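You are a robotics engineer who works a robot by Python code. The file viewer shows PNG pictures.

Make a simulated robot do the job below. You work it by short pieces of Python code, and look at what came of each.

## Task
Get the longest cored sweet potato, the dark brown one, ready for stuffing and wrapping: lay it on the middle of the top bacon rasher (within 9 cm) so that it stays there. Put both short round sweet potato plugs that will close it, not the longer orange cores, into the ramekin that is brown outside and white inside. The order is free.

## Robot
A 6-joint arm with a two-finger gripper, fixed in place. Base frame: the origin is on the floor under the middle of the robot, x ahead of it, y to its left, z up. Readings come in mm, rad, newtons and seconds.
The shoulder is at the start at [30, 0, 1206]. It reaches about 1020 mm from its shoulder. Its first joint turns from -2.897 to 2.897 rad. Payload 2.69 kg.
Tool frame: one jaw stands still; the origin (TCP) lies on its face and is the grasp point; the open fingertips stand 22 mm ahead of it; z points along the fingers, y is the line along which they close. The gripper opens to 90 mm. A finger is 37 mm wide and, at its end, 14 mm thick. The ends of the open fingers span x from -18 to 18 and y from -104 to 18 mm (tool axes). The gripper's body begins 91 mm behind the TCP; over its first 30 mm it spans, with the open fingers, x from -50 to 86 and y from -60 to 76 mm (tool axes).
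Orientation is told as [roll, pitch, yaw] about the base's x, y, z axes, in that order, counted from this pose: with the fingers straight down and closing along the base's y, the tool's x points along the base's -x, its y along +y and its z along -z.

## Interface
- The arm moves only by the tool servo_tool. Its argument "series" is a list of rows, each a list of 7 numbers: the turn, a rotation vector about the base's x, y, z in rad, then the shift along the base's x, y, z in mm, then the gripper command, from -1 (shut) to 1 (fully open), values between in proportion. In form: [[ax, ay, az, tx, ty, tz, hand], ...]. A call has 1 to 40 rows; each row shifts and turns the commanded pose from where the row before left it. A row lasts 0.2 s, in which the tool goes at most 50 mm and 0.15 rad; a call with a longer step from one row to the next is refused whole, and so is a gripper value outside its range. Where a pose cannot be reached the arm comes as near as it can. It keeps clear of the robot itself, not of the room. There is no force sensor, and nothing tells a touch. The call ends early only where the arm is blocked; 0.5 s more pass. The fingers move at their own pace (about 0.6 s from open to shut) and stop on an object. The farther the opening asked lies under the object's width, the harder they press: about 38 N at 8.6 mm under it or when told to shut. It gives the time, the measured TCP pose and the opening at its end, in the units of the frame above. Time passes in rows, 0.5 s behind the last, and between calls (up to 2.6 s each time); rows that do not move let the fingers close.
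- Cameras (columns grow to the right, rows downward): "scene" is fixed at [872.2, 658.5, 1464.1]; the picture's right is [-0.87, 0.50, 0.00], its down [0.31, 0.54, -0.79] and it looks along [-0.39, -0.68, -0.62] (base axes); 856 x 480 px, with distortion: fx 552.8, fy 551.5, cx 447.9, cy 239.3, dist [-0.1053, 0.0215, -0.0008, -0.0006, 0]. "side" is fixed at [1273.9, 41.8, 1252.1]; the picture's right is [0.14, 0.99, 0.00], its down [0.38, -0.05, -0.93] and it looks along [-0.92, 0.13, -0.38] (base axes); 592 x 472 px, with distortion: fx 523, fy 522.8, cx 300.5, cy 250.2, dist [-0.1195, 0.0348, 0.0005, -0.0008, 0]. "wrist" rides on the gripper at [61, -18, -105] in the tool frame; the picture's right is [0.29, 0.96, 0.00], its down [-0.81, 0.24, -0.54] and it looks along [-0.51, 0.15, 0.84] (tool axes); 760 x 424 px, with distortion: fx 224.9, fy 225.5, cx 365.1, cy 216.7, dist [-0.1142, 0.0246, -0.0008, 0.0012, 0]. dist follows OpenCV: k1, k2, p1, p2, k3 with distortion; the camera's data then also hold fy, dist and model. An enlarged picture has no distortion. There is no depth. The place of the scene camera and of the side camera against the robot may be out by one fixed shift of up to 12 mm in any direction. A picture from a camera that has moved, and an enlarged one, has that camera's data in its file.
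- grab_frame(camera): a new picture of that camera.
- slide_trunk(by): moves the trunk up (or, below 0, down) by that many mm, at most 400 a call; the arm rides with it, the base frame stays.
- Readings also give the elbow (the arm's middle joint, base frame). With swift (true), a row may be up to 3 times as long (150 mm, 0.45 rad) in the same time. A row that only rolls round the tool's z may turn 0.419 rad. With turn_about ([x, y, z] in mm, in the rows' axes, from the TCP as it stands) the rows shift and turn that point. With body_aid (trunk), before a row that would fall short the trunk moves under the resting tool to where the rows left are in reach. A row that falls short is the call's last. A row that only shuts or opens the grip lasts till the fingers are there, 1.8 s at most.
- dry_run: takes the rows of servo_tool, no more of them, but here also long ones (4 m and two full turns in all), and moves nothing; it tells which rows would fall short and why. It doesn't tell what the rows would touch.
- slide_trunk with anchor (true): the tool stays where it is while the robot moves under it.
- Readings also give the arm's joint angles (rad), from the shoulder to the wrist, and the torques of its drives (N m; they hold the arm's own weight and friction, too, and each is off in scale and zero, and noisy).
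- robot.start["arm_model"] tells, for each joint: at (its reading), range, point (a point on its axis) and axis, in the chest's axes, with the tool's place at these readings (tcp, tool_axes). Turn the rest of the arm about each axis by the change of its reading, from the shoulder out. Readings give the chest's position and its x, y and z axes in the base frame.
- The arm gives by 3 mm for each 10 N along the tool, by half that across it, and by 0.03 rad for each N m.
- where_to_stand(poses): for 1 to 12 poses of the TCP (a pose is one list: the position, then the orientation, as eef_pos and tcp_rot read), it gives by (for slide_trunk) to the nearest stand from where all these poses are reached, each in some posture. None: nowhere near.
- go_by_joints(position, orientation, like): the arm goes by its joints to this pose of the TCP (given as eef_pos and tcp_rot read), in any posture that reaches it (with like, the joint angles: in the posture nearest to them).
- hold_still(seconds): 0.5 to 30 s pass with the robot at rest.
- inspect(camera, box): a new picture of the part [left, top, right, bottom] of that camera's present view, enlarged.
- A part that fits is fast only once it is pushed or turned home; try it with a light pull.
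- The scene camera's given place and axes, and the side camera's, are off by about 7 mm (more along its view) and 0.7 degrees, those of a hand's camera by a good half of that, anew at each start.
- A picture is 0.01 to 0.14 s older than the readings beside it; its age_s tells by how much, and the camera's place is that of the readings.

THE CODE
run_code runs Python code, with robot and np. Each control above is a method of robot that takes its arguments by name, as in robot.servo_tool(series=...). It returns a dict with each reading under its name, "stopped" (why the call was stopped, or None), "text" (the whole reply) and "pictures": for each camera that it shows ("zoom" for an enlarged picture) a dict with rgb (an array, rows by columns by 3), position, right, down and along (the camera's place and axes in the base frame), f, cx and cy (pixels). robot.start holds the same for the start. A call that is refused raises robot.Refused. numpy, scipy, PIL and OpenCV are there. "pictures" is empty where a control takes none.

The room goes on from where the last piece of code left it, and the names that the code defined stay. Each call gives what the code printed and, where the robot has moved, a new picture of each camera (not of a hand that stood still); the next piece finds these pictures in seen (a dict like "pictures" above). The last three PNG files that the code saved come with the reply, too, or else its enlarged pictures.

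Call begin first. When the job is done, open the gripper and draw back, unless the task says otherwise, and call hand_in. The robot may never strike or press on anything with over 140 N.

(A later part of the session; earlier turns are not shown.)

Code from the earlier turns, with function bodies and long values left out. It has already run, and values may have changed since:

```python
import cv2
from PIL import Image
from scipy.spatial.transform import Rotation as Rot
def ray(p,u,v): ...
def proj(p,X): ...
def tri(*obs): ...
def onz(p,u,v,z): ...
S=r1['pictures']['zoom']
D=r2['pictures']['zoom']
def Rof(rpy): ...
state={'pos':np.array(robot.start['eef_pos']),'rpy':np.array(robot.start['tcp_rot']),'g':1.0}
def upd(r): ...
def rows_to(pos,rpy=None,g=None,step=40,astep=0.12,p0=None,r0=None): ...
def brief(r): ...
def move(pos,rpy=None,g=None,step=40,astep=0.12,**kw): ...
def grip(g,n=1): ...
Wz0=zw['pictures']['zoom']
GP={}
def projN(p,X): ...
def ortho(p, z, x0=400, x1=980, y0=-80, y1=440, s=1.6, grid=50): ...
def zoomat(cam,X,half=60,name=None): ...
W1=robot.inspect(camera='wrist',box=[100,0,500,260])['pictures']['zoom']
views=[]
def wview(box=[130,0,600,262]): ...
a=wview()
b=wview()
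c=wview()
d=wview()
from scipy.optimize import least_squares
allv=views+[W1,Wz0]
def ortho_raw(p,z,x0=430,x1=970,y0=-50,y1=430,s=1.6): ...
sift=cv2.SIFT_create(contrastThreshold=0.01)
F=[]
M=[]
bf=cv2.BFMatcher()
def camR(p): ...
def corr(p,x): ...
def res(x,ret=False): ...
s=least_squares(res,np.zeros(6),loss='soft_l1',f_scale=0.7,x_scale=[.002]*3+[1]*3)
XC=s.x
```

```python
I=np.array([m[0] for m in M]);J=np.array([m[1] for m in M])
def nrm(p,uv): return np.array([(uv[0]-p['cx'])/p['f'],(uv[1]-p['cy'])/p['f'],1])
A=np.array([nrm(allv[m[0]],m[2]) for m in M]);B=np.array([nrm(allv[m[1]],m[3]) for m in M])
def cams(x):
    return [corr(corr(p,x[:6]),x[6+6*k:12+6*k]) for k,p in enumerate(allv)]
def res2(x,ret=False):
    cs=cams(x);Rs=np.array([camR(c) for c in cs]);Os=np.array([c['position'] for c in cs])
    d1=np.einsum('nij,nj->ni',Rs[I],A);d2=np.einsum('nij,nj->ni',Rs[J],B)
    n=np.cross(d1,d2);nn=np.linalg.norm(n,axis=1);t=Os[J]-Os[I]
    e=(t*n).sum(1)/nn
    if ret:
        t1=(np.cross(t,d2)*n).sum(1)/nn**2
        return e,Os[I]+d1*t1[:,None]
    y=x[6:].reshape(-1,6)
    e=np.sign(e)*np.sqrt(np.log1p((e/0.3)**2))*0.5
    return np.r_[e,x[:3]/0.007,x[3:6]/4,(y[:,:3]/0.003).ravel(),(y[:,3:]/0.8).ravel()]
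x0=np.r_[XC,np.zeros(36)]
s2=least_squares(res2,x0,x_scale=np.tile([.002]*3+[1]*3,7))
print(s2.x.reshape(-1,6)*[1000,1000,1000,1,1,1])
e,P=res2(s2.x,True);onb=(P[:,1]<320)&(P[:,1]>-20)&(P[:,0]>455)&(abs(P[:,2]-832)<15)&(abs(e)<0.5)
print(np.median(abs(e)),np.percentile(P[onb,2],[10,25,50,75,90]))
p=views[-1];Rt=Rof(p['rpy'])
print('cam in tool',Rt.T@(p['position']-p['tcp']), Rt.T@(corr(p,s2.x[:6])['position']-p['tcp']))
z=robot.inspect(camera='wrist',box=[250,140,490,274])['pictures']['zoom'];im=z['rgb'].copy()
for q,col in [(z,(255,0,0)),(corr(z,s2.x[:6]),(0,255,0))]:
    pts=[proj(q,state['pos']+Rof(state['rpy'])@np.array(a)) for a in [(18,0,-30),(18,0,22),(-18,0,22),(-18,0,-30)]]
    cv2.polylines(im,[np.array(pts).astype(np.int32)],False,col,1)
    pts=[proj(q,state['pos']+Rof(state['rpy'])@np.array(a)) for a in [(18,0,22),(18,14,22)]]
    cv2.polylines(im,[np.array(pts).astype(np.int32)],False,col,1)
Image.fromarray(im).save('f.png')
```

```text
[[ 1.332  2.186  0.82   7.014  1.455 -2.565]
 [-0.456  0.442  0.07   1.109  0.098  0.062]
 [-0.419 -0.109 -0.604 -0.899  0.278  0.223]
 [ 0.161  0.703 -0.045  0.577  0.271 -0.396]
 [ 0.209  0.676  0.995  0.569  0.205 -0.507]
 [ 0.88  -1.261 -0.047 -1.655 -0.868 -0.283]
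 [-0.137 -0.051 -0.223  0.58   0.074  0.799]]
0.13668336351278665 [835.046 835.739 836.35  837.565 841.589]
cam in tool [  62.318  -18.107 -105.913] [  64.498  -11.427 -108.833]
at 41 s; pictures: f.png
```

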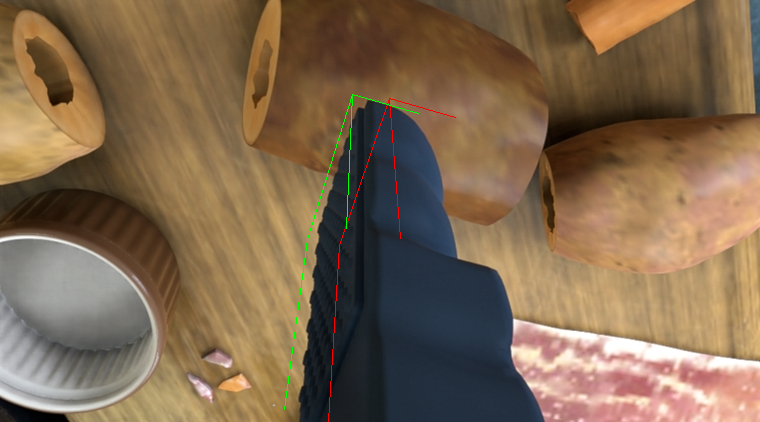

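```python
XC=s2.x[:6].copy();C=cams(s2.x)
print('plugB top',*tri((C[1],1135-760,172),(C[2],481,716-422),(C[3],1153-760,509-422),(C[5],442,120)))
print('orange',*tri((C[0],177,288),(C[1],920-760,391),(C[2],135,645-422),(C[4],262,170)))
# potato ends
print('hole near',*tri((C[1],1005-760,274),(C[2],342,680-422),(C[3],1096-760,690-422),(C[5],349,191)))
Image.fromarray(np.hstack([ortho(C[0],866,480,700,60,320,3,20),ortho(C[3],866,480,700,60,320,3,20)])).save('o.png')
Image.fromarray(np.hstack([ortho(C[1],858,430,560,160,330,4,20),ortho(C[3],858,430,560,160,330,4,20)])).save('o2.png')
Image.fromarray(np.hstack([ortho(C[k],882,560,700,-50,90,4,20) for k in (0,2,3)])).save('o3.png')
```

```text
plugB top [459.018 220.514 852.285] [0.2, 0.3, 0.6, 0.3]
orange [703.6    64.358 834.856] [0.4, 1.3, 1.6, 0.7]
hole near [552.614 145.383 873.922] [0.8, 0.9, 0.9, 1.4]
at 41 s; pictures: o.png, o2.png, o3.png
```

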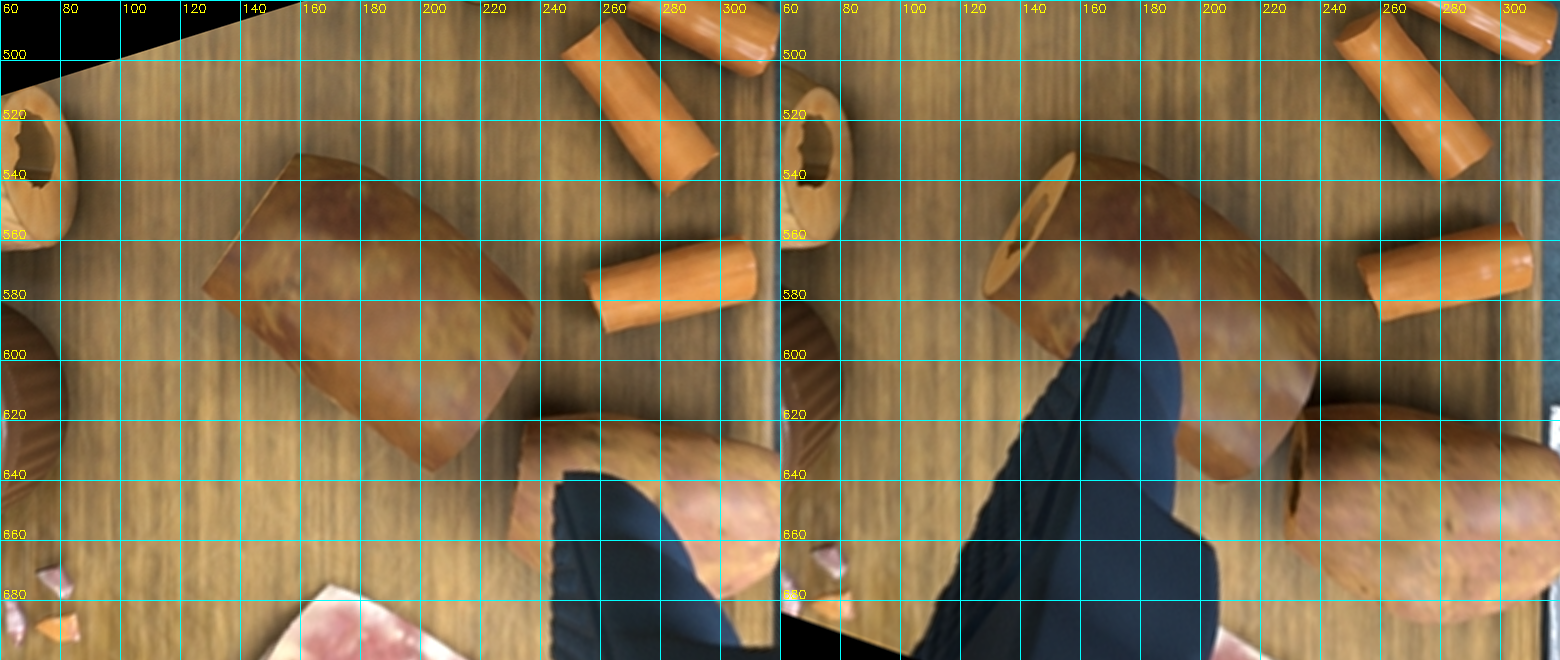

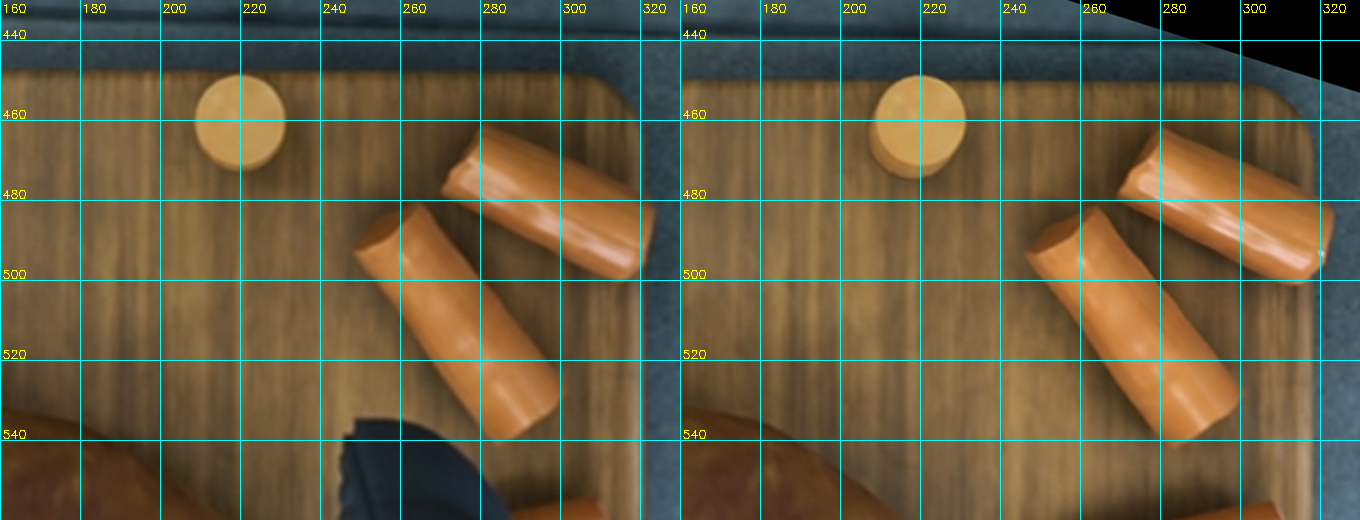

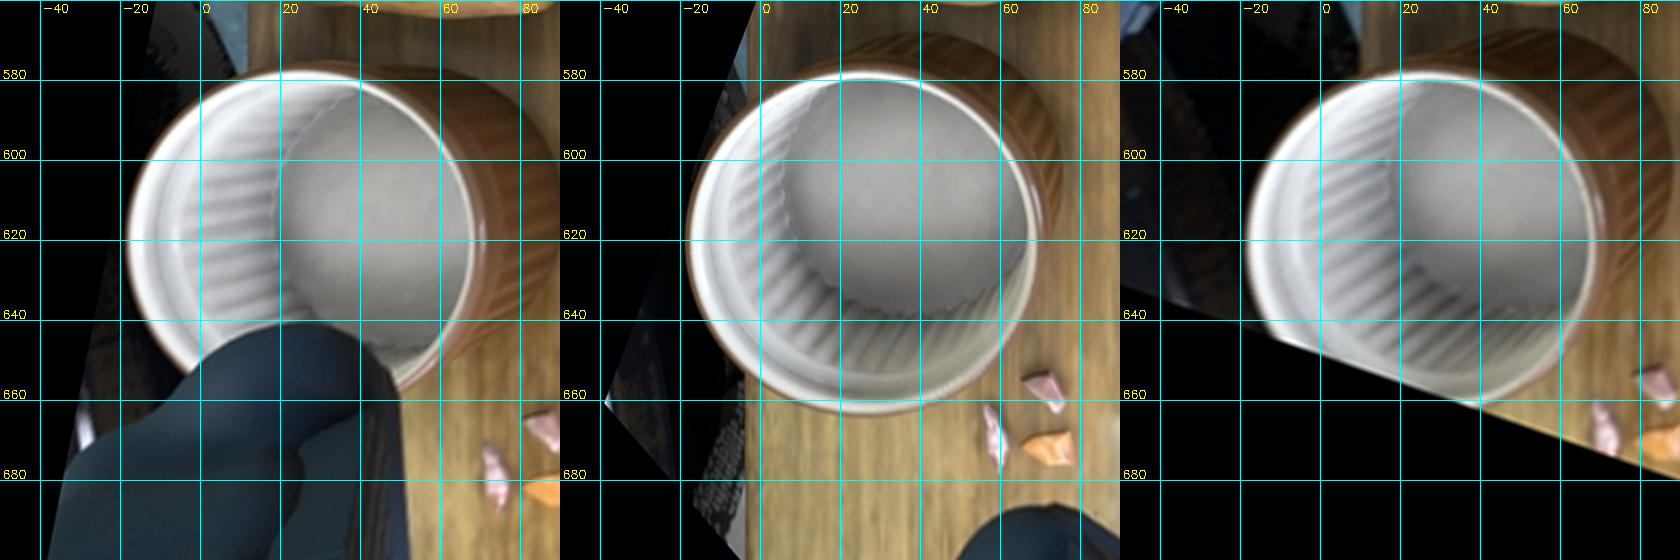

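```python
def onx(p,u,v,x):
    o,d=ray(p,u,v);return o+d*(x-o[0])/d[0]
p=GP[-0.45];ref=onx(p,408,894-476,556+18)
for n,(u,v) in {'fix outer tip':(448,870-476),'fix outer mid':(456,790-476),'fix step':(464,742-476),'mov inner':(328,860-476),'mov bottom':(310,882-476),'mov outer low':(251,860-476),'mov outer 2':(238,790-476),'mov outer3':(222,715-476),'pivot':(261,592-476)}.items():
    print(n,(onx(p,u,v,556+(0 if 'outer' in n and 'mov' in n else 15))-ref)[1:])
yaw=0.4
ey=np.array([-np.sin(yaw),np.cos(yaw),0])
PB=np.array([460,220,0])
T=PB+ey*(11.3+4)
move([T[0],T[1],930],[0,0,yaw],g=0.0)
robot.hold_still(seconds=0.5)
def wz(box=[250,90,490,224],name=None):
    z=robot.inspect(camera='wrist',box=box)['pictures']['zoom']
    q=corr(z,XC)
    if name: Image.fromarray(z['rgb']).save(name)
    return q
q=wz([230,50,500,200],'w.png')
Image.fromarray(ortho(q,857,420,510,170,290,5,10)).save('o.png')
zoomat('side',state['pos']+[0,0,-20],50,'s.png');
```

```text
fix outer tip [14.917  7.518]
fix outer mid [17.393 36.13 ]
fix step [19.983 52.874]
mov inner [-28.319  12.535]
mov bottom [-34.834   4.81 ]
mov outer low [-54.524   9.914]
mov outer 2 [-58.554  35.257]
mov outer3 [-63.474  61.657]
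pivot [-50.142 104.536]
t 46.2 pos [453.1, 234.3, 931.0] rot [-0.001, -0.003, 0.405] w 44.9 stopped None q [-0.506, 0.686, 0.0, 2.026, -0.003, 0.424, 0.105] tau [0.95, -20.69, 0.14, -4.01, -0.1, -0.32, 0.09] chest [3.3, 2.6, 1206.0]
at 48 s; pictures: scene, wrist, side, w.png, o.png, s.png
```

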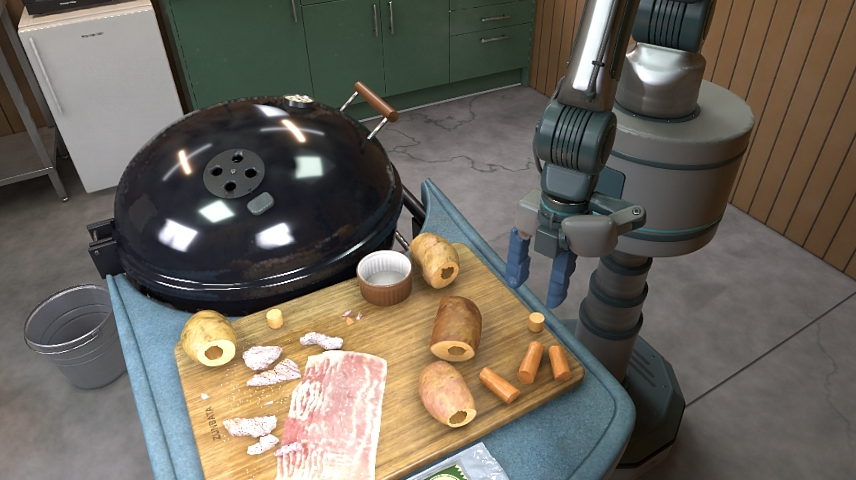

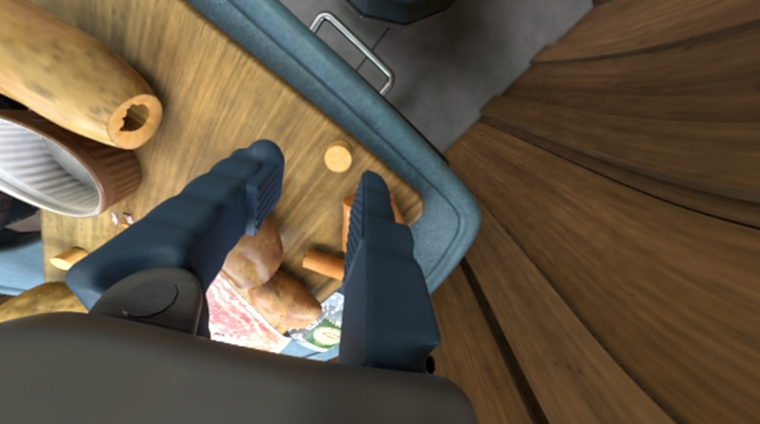

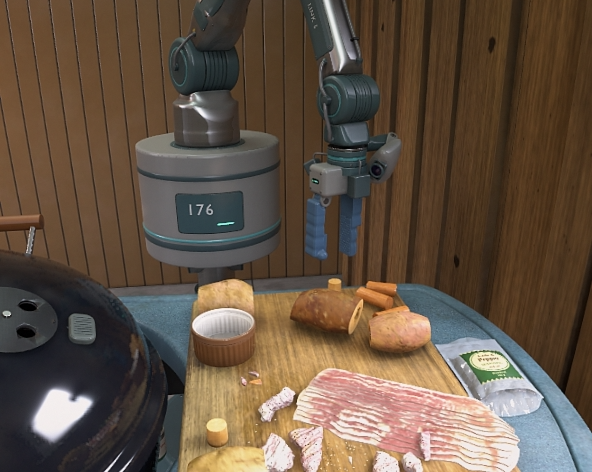

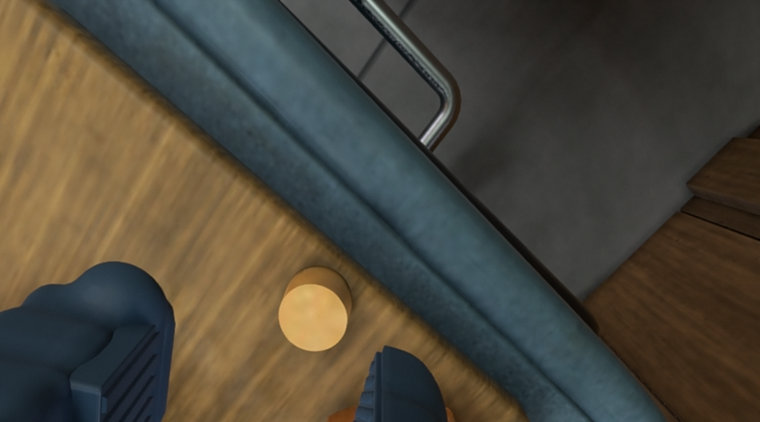

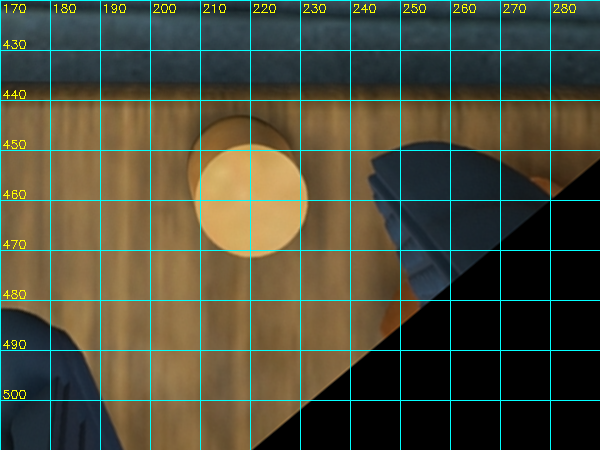

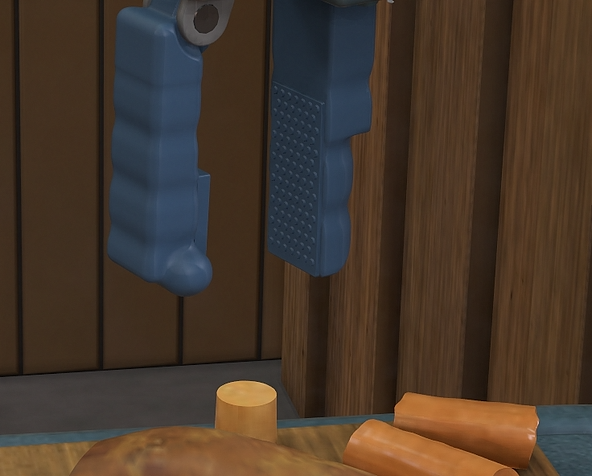

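```python
move([T[0],T[1],888],[0,0,yaw],g=0.0,step=15)
robot.hold_still(seconds=0.5)
q=wz([250,100,460,218],'w.png')
sz=zoomat('side',[460,225,860],40,'s.png');cz=zoomat('scene',[460,225,860],40,'c.png')
Rt=Rof(state['rpy'])
for nm,p in [('side',sz),('scene',cz)]:
    print(nm,[proj(p,state['pos']+Rt@np.array(a)) for a in [(18,0,22),(-18,0,22)]],proj(p,[460,220,857]),proj(p,[460,220,835.5]))
```

```text
t 51.5 pos [453.9, 233.5, 888.3] rot [-0.004, 0.001, 0.398] w 44.9 stopped None q [-0.506, 0.782, 0.0, 2.005, -0.003, 0.353, 0.11] tau [0.59, -21.64, 0.16, -3.15, -0.13, -0.21, 0.05] chest [3.5, 2.8, 1206.0]
side [array([287.904, 190.311]), array([356.578, 233.221])] [281.451 250.424] [279.567 314.383]
scene [array([502.758, 195.437]), array([433.226, 277.24 ])] [413.329 236.852] [404.919 294.24 ]
at 53 s; pictures: scene, wrist, side, w.png, s.png, c.png
```

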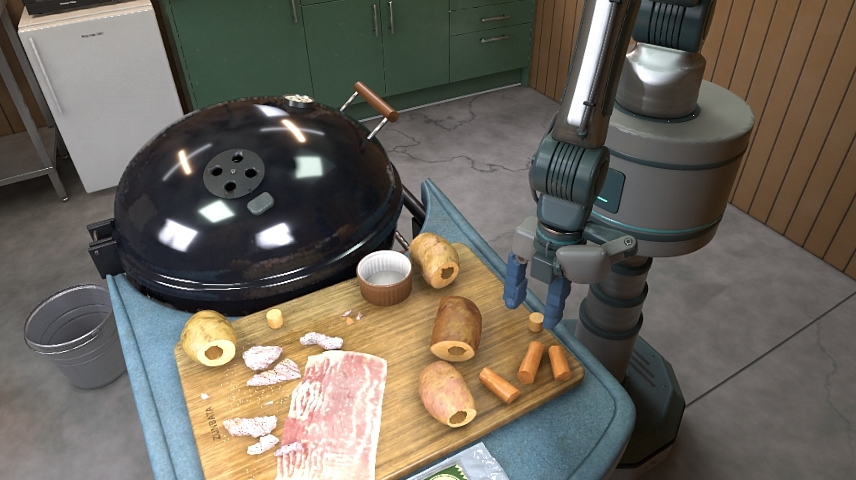

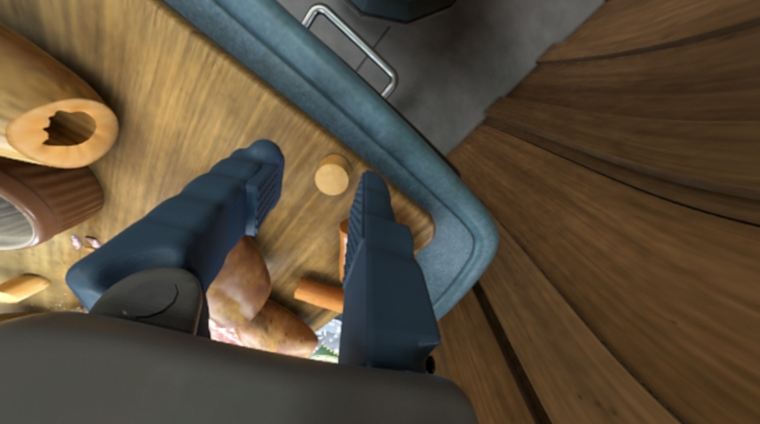

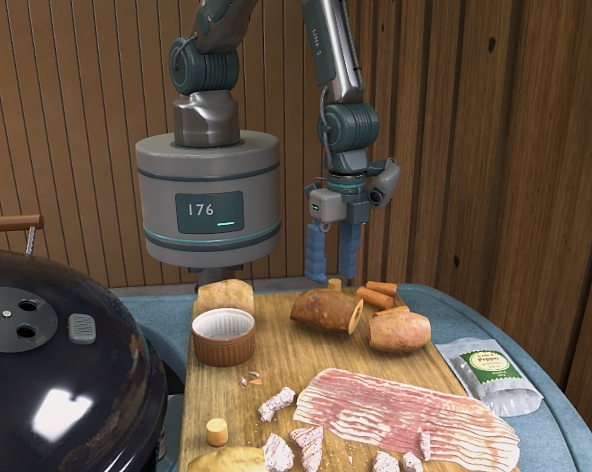

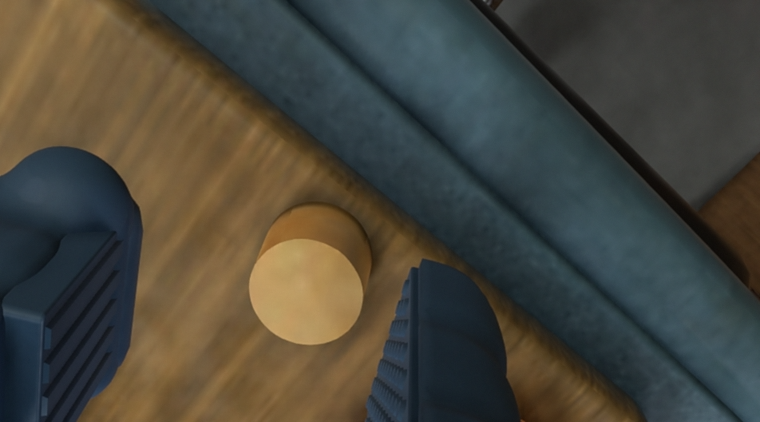

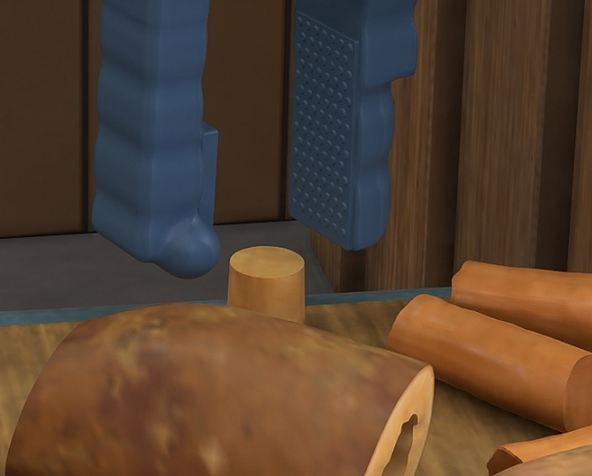

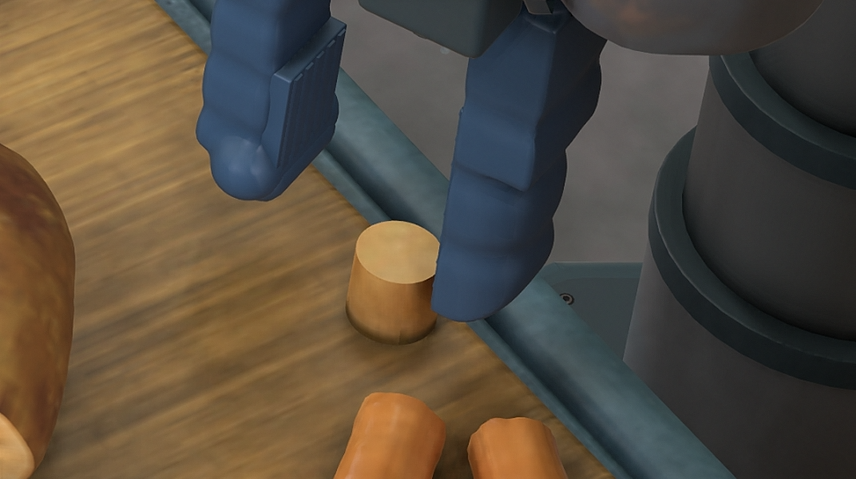

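```python
T2=T-ey*1.5
move([T2[0],T2[1],863.5],[0,0,yaw],g=0.0,step=8)
robot.hold_still(seconds=0.5)
q=wz([260,120,460,232],'w.png')
sz=zoomat('side',[460,225,860],40,'s.png');cz=zoomat('scene',[460,225,850],40,'c.png')
```

```text
t 57.2 pos [456.2, 232.6, 863.8] rot [-0.002, 0.001, 0.398] w 44.9 stopped None q [-0.501, 0.838, 0.0, 1.99, -0.002, 0.312, 0.105] tau [0.8, -22.44, 0.21, -2.95, -0.27, -0.35, 0.13] chest [3.5, 2.8, 1206.0]
at 59 s; pictures: scene, wrist, side, w.png, s.png, c.png
```

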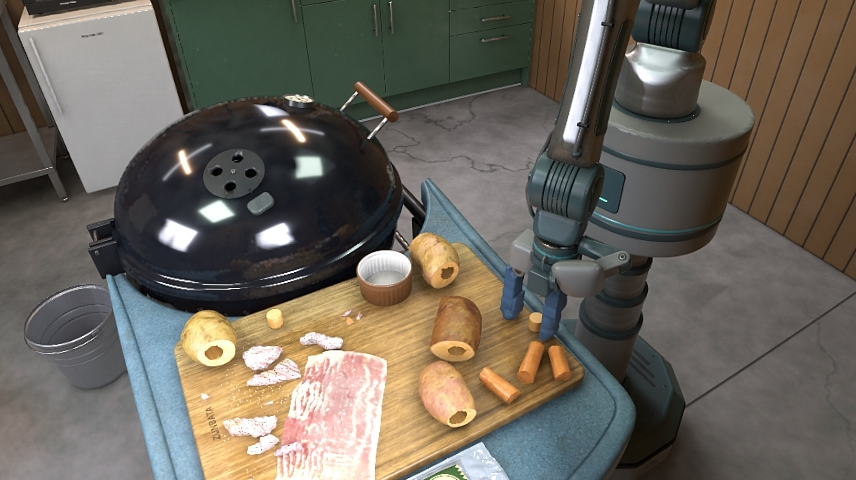

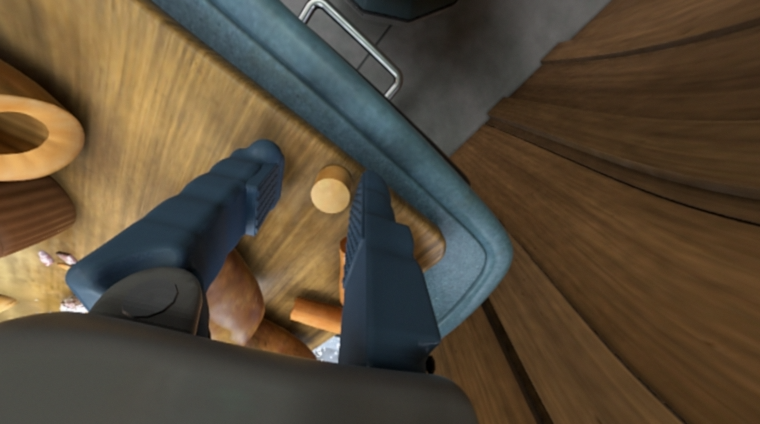

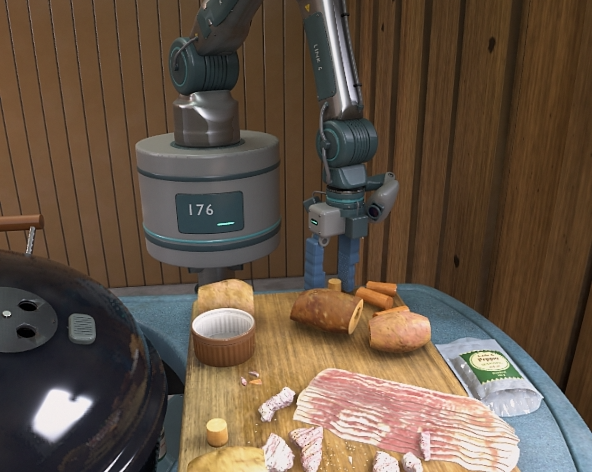

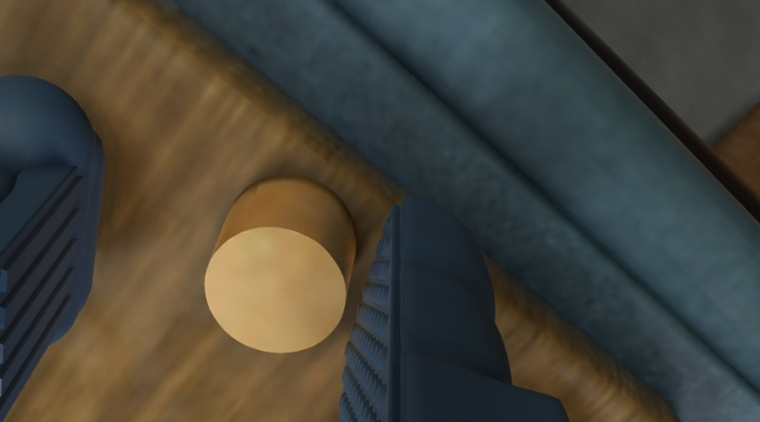

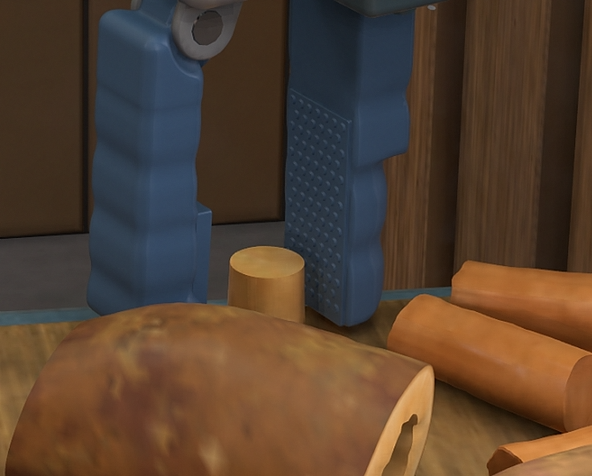

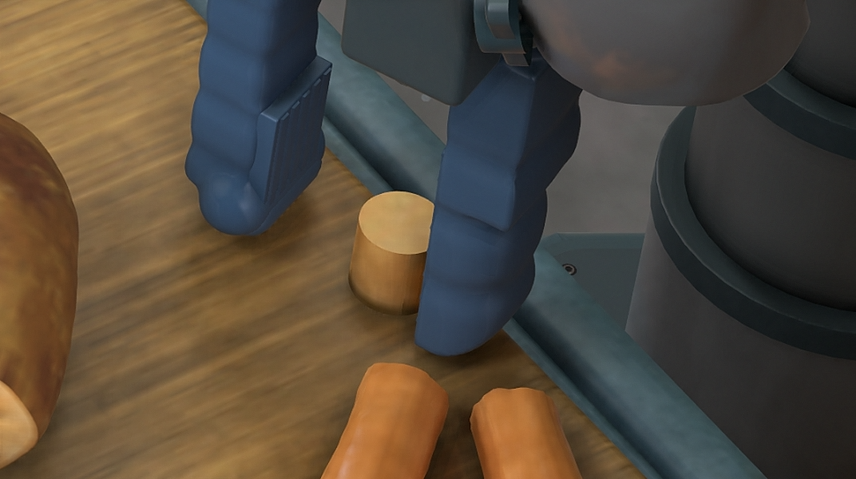

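```python
def gw(w): return w/45.0-1
def rel(d,g=None,n=1,rv=(0,0,0)):
    g=state['g'] if g is None else g;state['g']=g
    r=upd(robot.servo_tool(series=[[*[float(x)/n for x in rv],*[float(x)/n for x in d],g]]*n));brief(r);return r
def close_to(w0,w1,n):
    rows=[[0,0,0,0,0,0,gw(w)] for w in np.linspace(w0,w1,n+1)[1:]]
    state['g']=gw(w1);r=upd(robot.servo_tool(series=rows));brief(r);return r
rel(-ey*2.0+np.array([-0.8,0,0]))
close_to(45,17,7)
q=wz([260,120,460,232],'w.png')
rel([0,0,30],n=3)
sz=zoomat('side',[460,225,870],40,'s.png');cz=zoomat('scene',[460,225,870],40,'c.png')
```

```text
t 62.1 pos [454.5, 232.3, 863.8] rot [-0.002, 0.001, 0.398] w 44.9 stopped None q [-0.499, 0.838, 0.0, 1.991, -0.003, 0.311, 0.103] tau [1.2, -21.67, 0.08, -2.62, -0.09, -0.34, 0.09] chest [3.4, 2.7, 1206.0]
t 64.5 pos [455.4, 230.1, 865.1] rot [0.002, 0.003, 0.398] w 21.5 stopped None q [-0.497, 0.838, 0.0, 1.991, 0.003, 0.311, 0.096] tau [0.21, -21.04, 0.28, -2.84, -0.19, -0.23, 0.14] chest [3.4, 2.6, 1206.0]
t 66.0 pos [453.7, 231.0, 894.3] rot [0.002, 0.002, 0.398] w 21.5 stopped None q [-0.497, 0.77, 0.0, 2.009, 0.003, 0.361, 0.096] tau [0.85, -20.72, 0.24, -3.73, -0.21, -0.19, 0.11] chest [3.2, 2.6, 1206.0]
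at 67 s; pictures: scene, wrist, side, w.png, s.png, c.png
```

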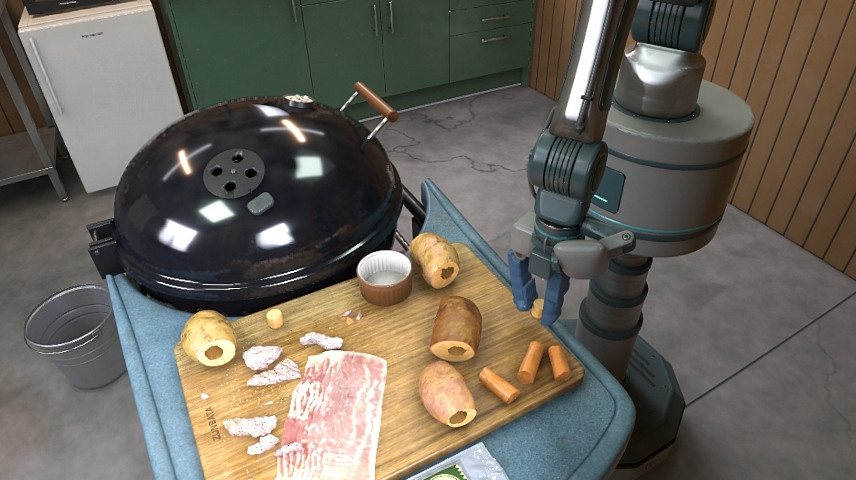

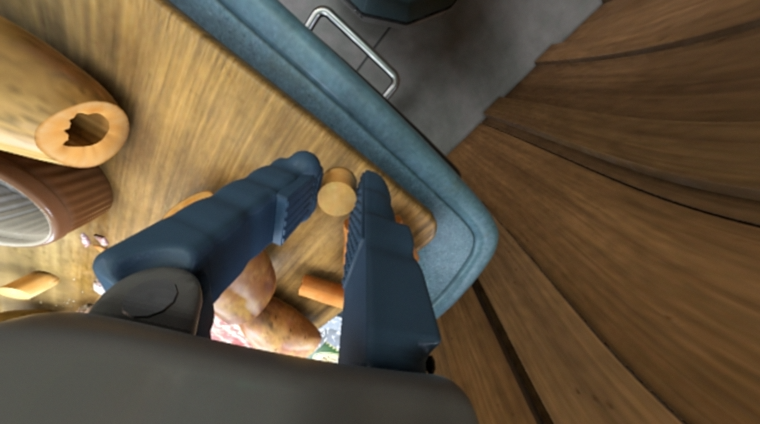

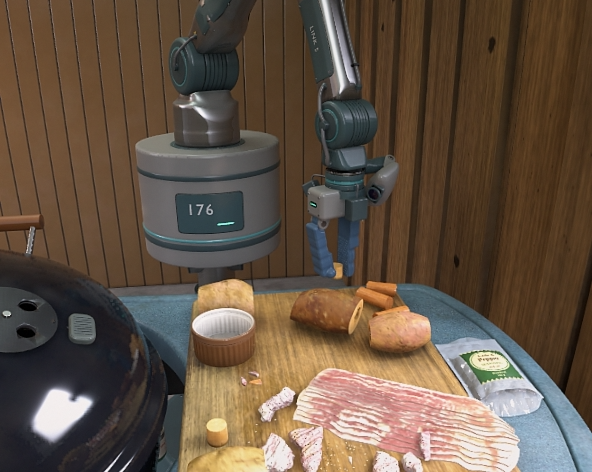

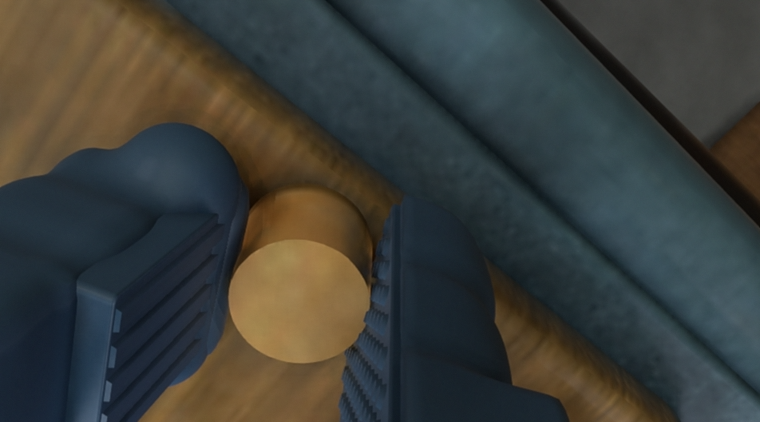

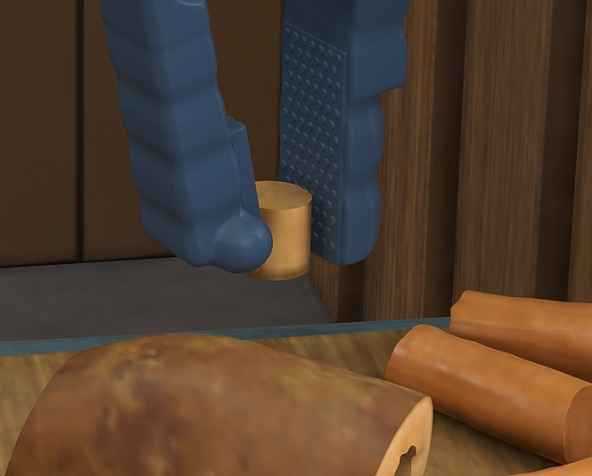

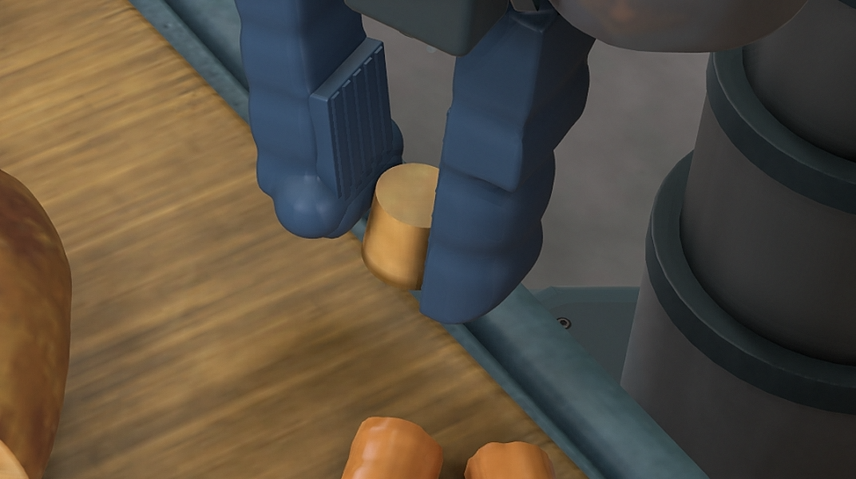

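```python
RC=np.array([620,25.5,882])
move([455,231,965],[0,0,yaw],step=25)
rpy=[-0.38,0,0]
Rt=Rof(rpy);off=Rt@np.array([0,-12,15])
T=RC+np.array([-8,-16,0])-off;print(T)
move([T[0],T[1],965],rpy,step=30)
move([T[0],T[1],915],rpy,step=15)
robot.hold_still(seconds=0.5)
q=wz([200,90,480,246],'w.png')
sz=zoomat('side',RC+[0,0,10],50,'s.png');cz=zoomat('scene',RC+[0,0,10],50,'c.png')
```

```text
t 70.6 pos [455.9, 231.0, 964.8] rot [0.002, 0.003, 0.398] w 21.5 stopped None q [-0.497, 0.618, 0.0, 2.021, 0.003, 0.503, 0.096] tau [1.14, -19.9, 0.43, -5.05, -0.07, -0.17, 0.03] chest [3.0, 2.5, 1206.0]
[612.     26.208 891.479]
t 73.0 pos [611.7, 26.2, 966.0] rot [-0.381, -0.004, 0.005] w 21.5 stopped None q [-0.194, 0.812, 0.0, 1.653, -0.525, 0.815, 0.581] tau [0.79, -23.58, 0.24, -6.09, -0.55, 0.18, 0.11] chest [4.4, 1.1, 1206.8]
t 74.3 pos [612.5, 25.5, 912.6] rot [-0.381, -0.002, 0.005] w 21.5 stopped None q [-0.194, 0.911, 0.0, 1.632, -0.564, 0.752, 0.635] tau [0.54, -25.92, 0.16, -5.45, -0.59, 0.08, 0.16] chest [4.9, 0.9, 1206.8]
at 76 s; pictures: scene, wrist, side, w.png, s.png, c.png
```

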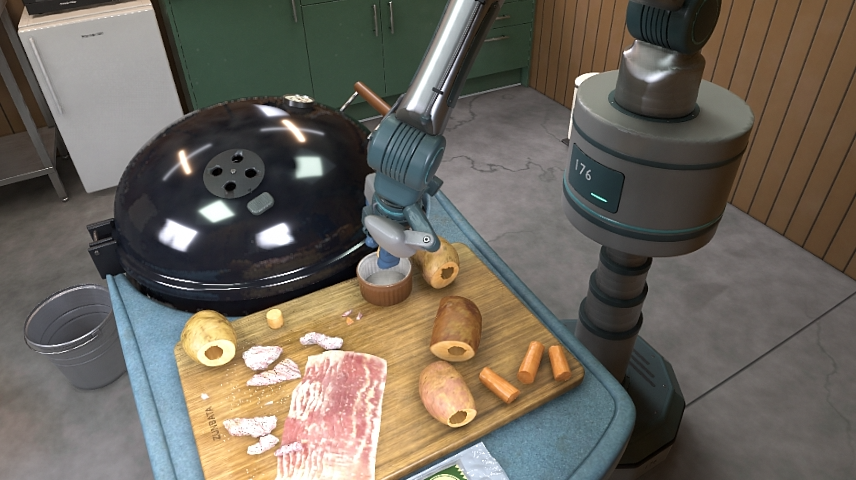

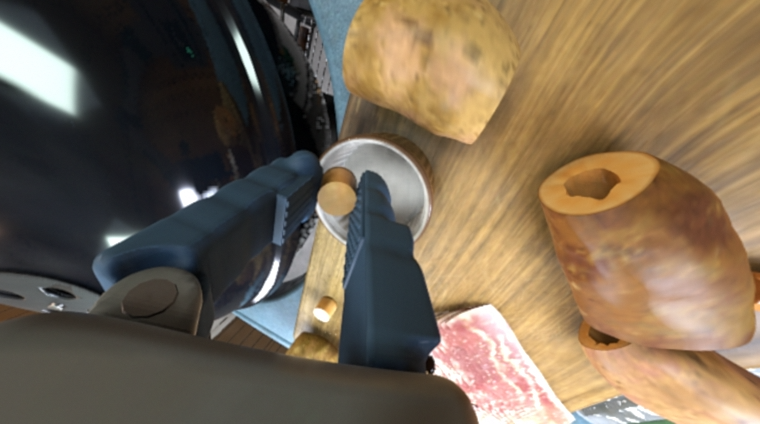

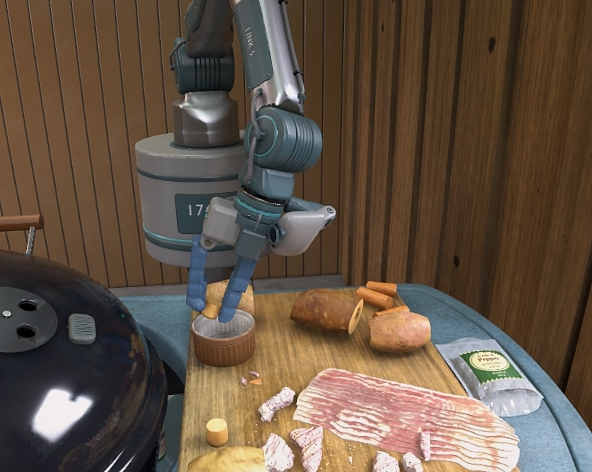

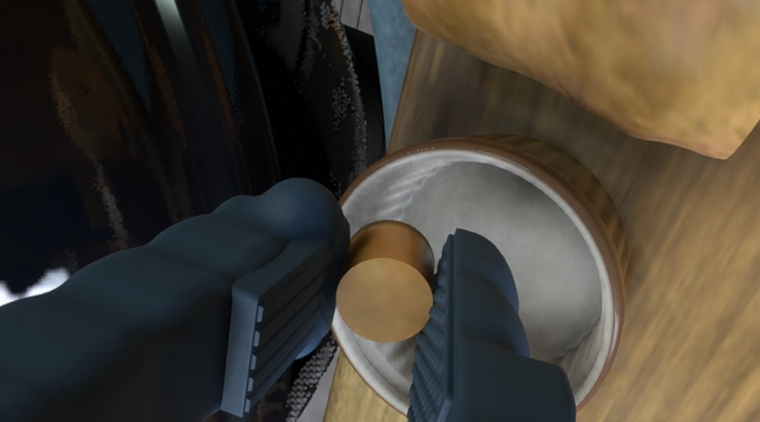

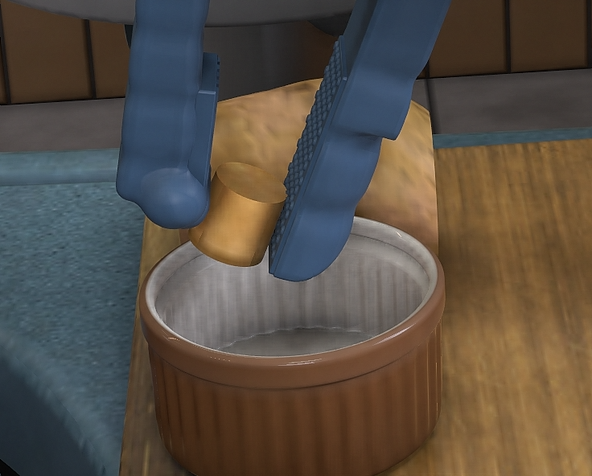

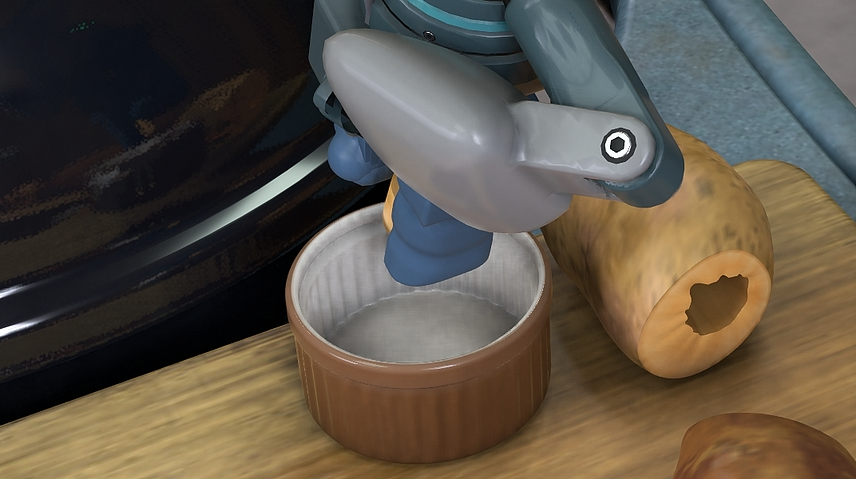

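```python
rel([0,2,-17],n=3)
sz=zoomat('side',RC+[0,0,10],50,'s.png');q=wz([200,90,480,246],'w.png')
```

```text
t 79.8 pos [612.8, 27.6, 897.5] rot [-0.381, -0.002, 0.005] w 21.5 stopped None q [-0.199, 0.942, 0.0, 1.62, -0.574, 0.737, 0.654] tau [0.81, -25.6, 0.23, -4.97, -0.55, 0.05, 0.12] chest [4.9, 1.0, 1206.8]
at 80 s; pictures: scene, wrist, side, s.png, w.png
```

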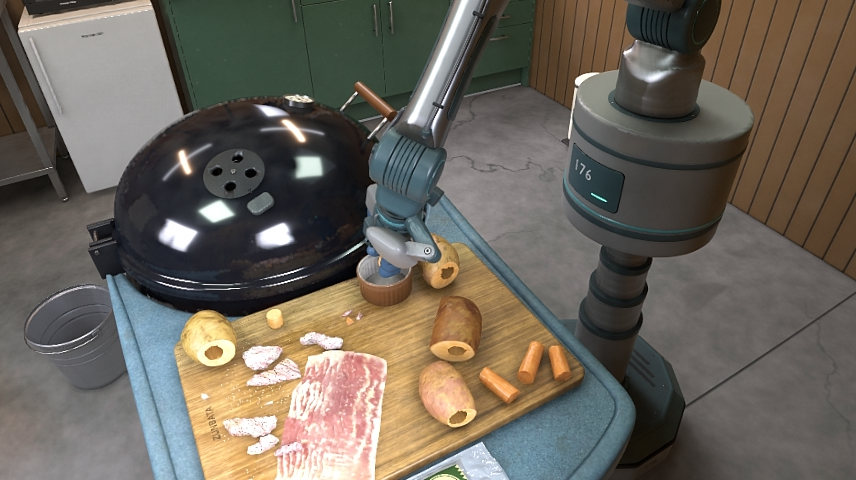

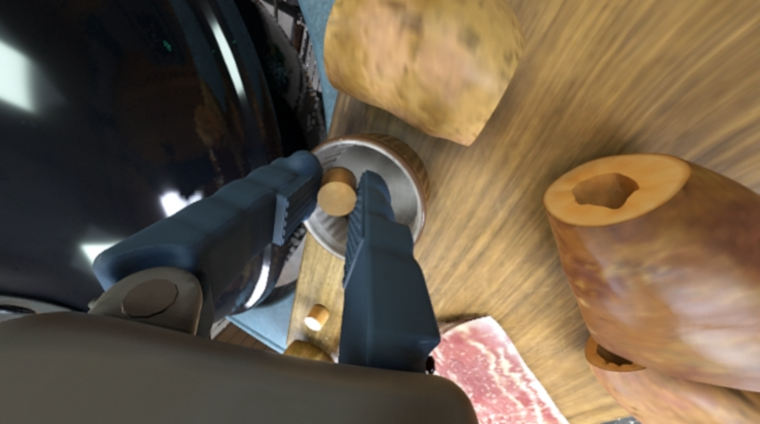

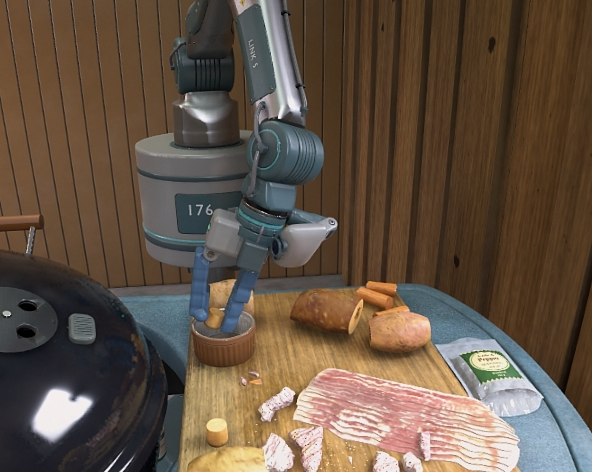

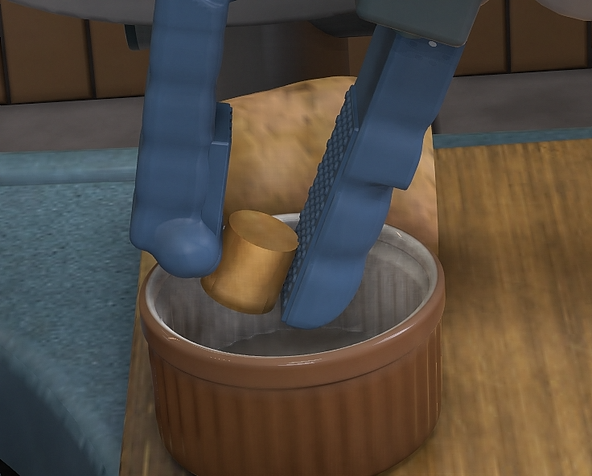

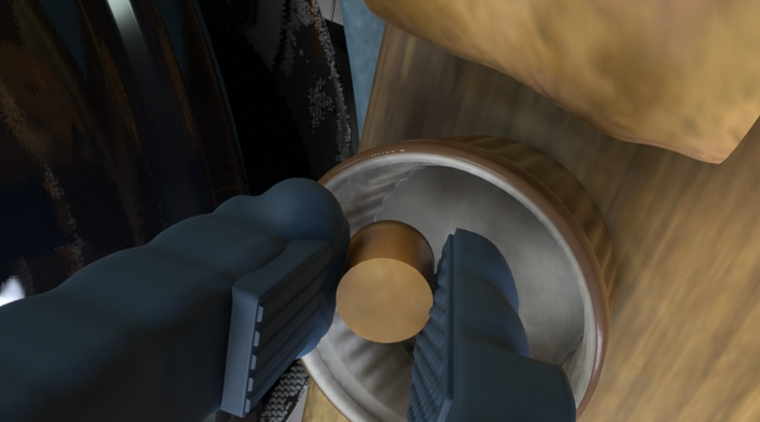

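```python
rel([0,1,-3],n=1)
close_to(20,33,4)
robot.hold_still(seconds=0.5)
sz=zoomat('side',RC+[0,0,10],50,'s.png')
rel([0,10,70],n=4)
q=wz([200,60,480,216],'w.png');cz=zoomat('scene',RC+[0,0,0],50,'c.png')
for P in [[809,24,862,0,-0.1,0],[809,24,862,0,-0.15,0],[809,24,862,0,-0.2,0],[809,24,862,0,-0.3,0],[790,12,862,-0.25,0,1.57],[790,12,862,0,-0.25,1.57],[758,245,875,0,-0.2,0.9]]:
    print(P,robot.where_to_stand(poses=[P])['text'])
```

```text
t 83.7 pos [613.5, 28.3, 892.6] rot [-0.381, -0.002, 0.003] w 21.5 stopped None q [-0.201, 0.949, 0.0, 1.616, -0.576, 0.735, 0.66] tau [0.91, -25.94, 0.11, -4.62, -0.48, 0.07, 0.1] chest [4.8, 1.1, 1205.9]
t 85.1 pos [613.4, 28.2, 893.1] rot [-0.383, 0.002, 0.004] w 33.1 stopped None q [-0.201, 0.949, 0.0, 1.614, -0.574, 0.738, 0.656] tau [0.87, -25.47, 0.17, -5.04, -0.53, 0.12, 0.16] chest [4.6, 1.0, 1205.9]
t 87.5 pos [612.0, 39.6, 963.8] rot [-0.382, 0.002, 0.004] w 33.6 stopped None q [-0.215, 0.824, 0.0, 1.635, -0.513, 0.833, 0.588] tau [0.58, -23.93, 0.3, -5.93, -0.54, 0.22, 0.14] chest [4.4, 1.1, 1205.9]
[809, 24, 862, 0, -0.1, 0] by: None
[809, 24, 862, 0, -0.15, 0] by: -100.0
[809, 24, 862, 0, -0.2, 0] by: -100.0
[809, 24, 862, 0, -0.3, 0] by: -100.0
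[790, 12, 862, -0.25, 0, 1.57] by: -100.0
[790, 12, 862, 0, -0.25, 1.57] by: None
[758, 245, 875, 0, -0.2, 0.9] by: 0.0
at 89 s; pictures: scene, wrist, side, s.png, w.png, c.png
```

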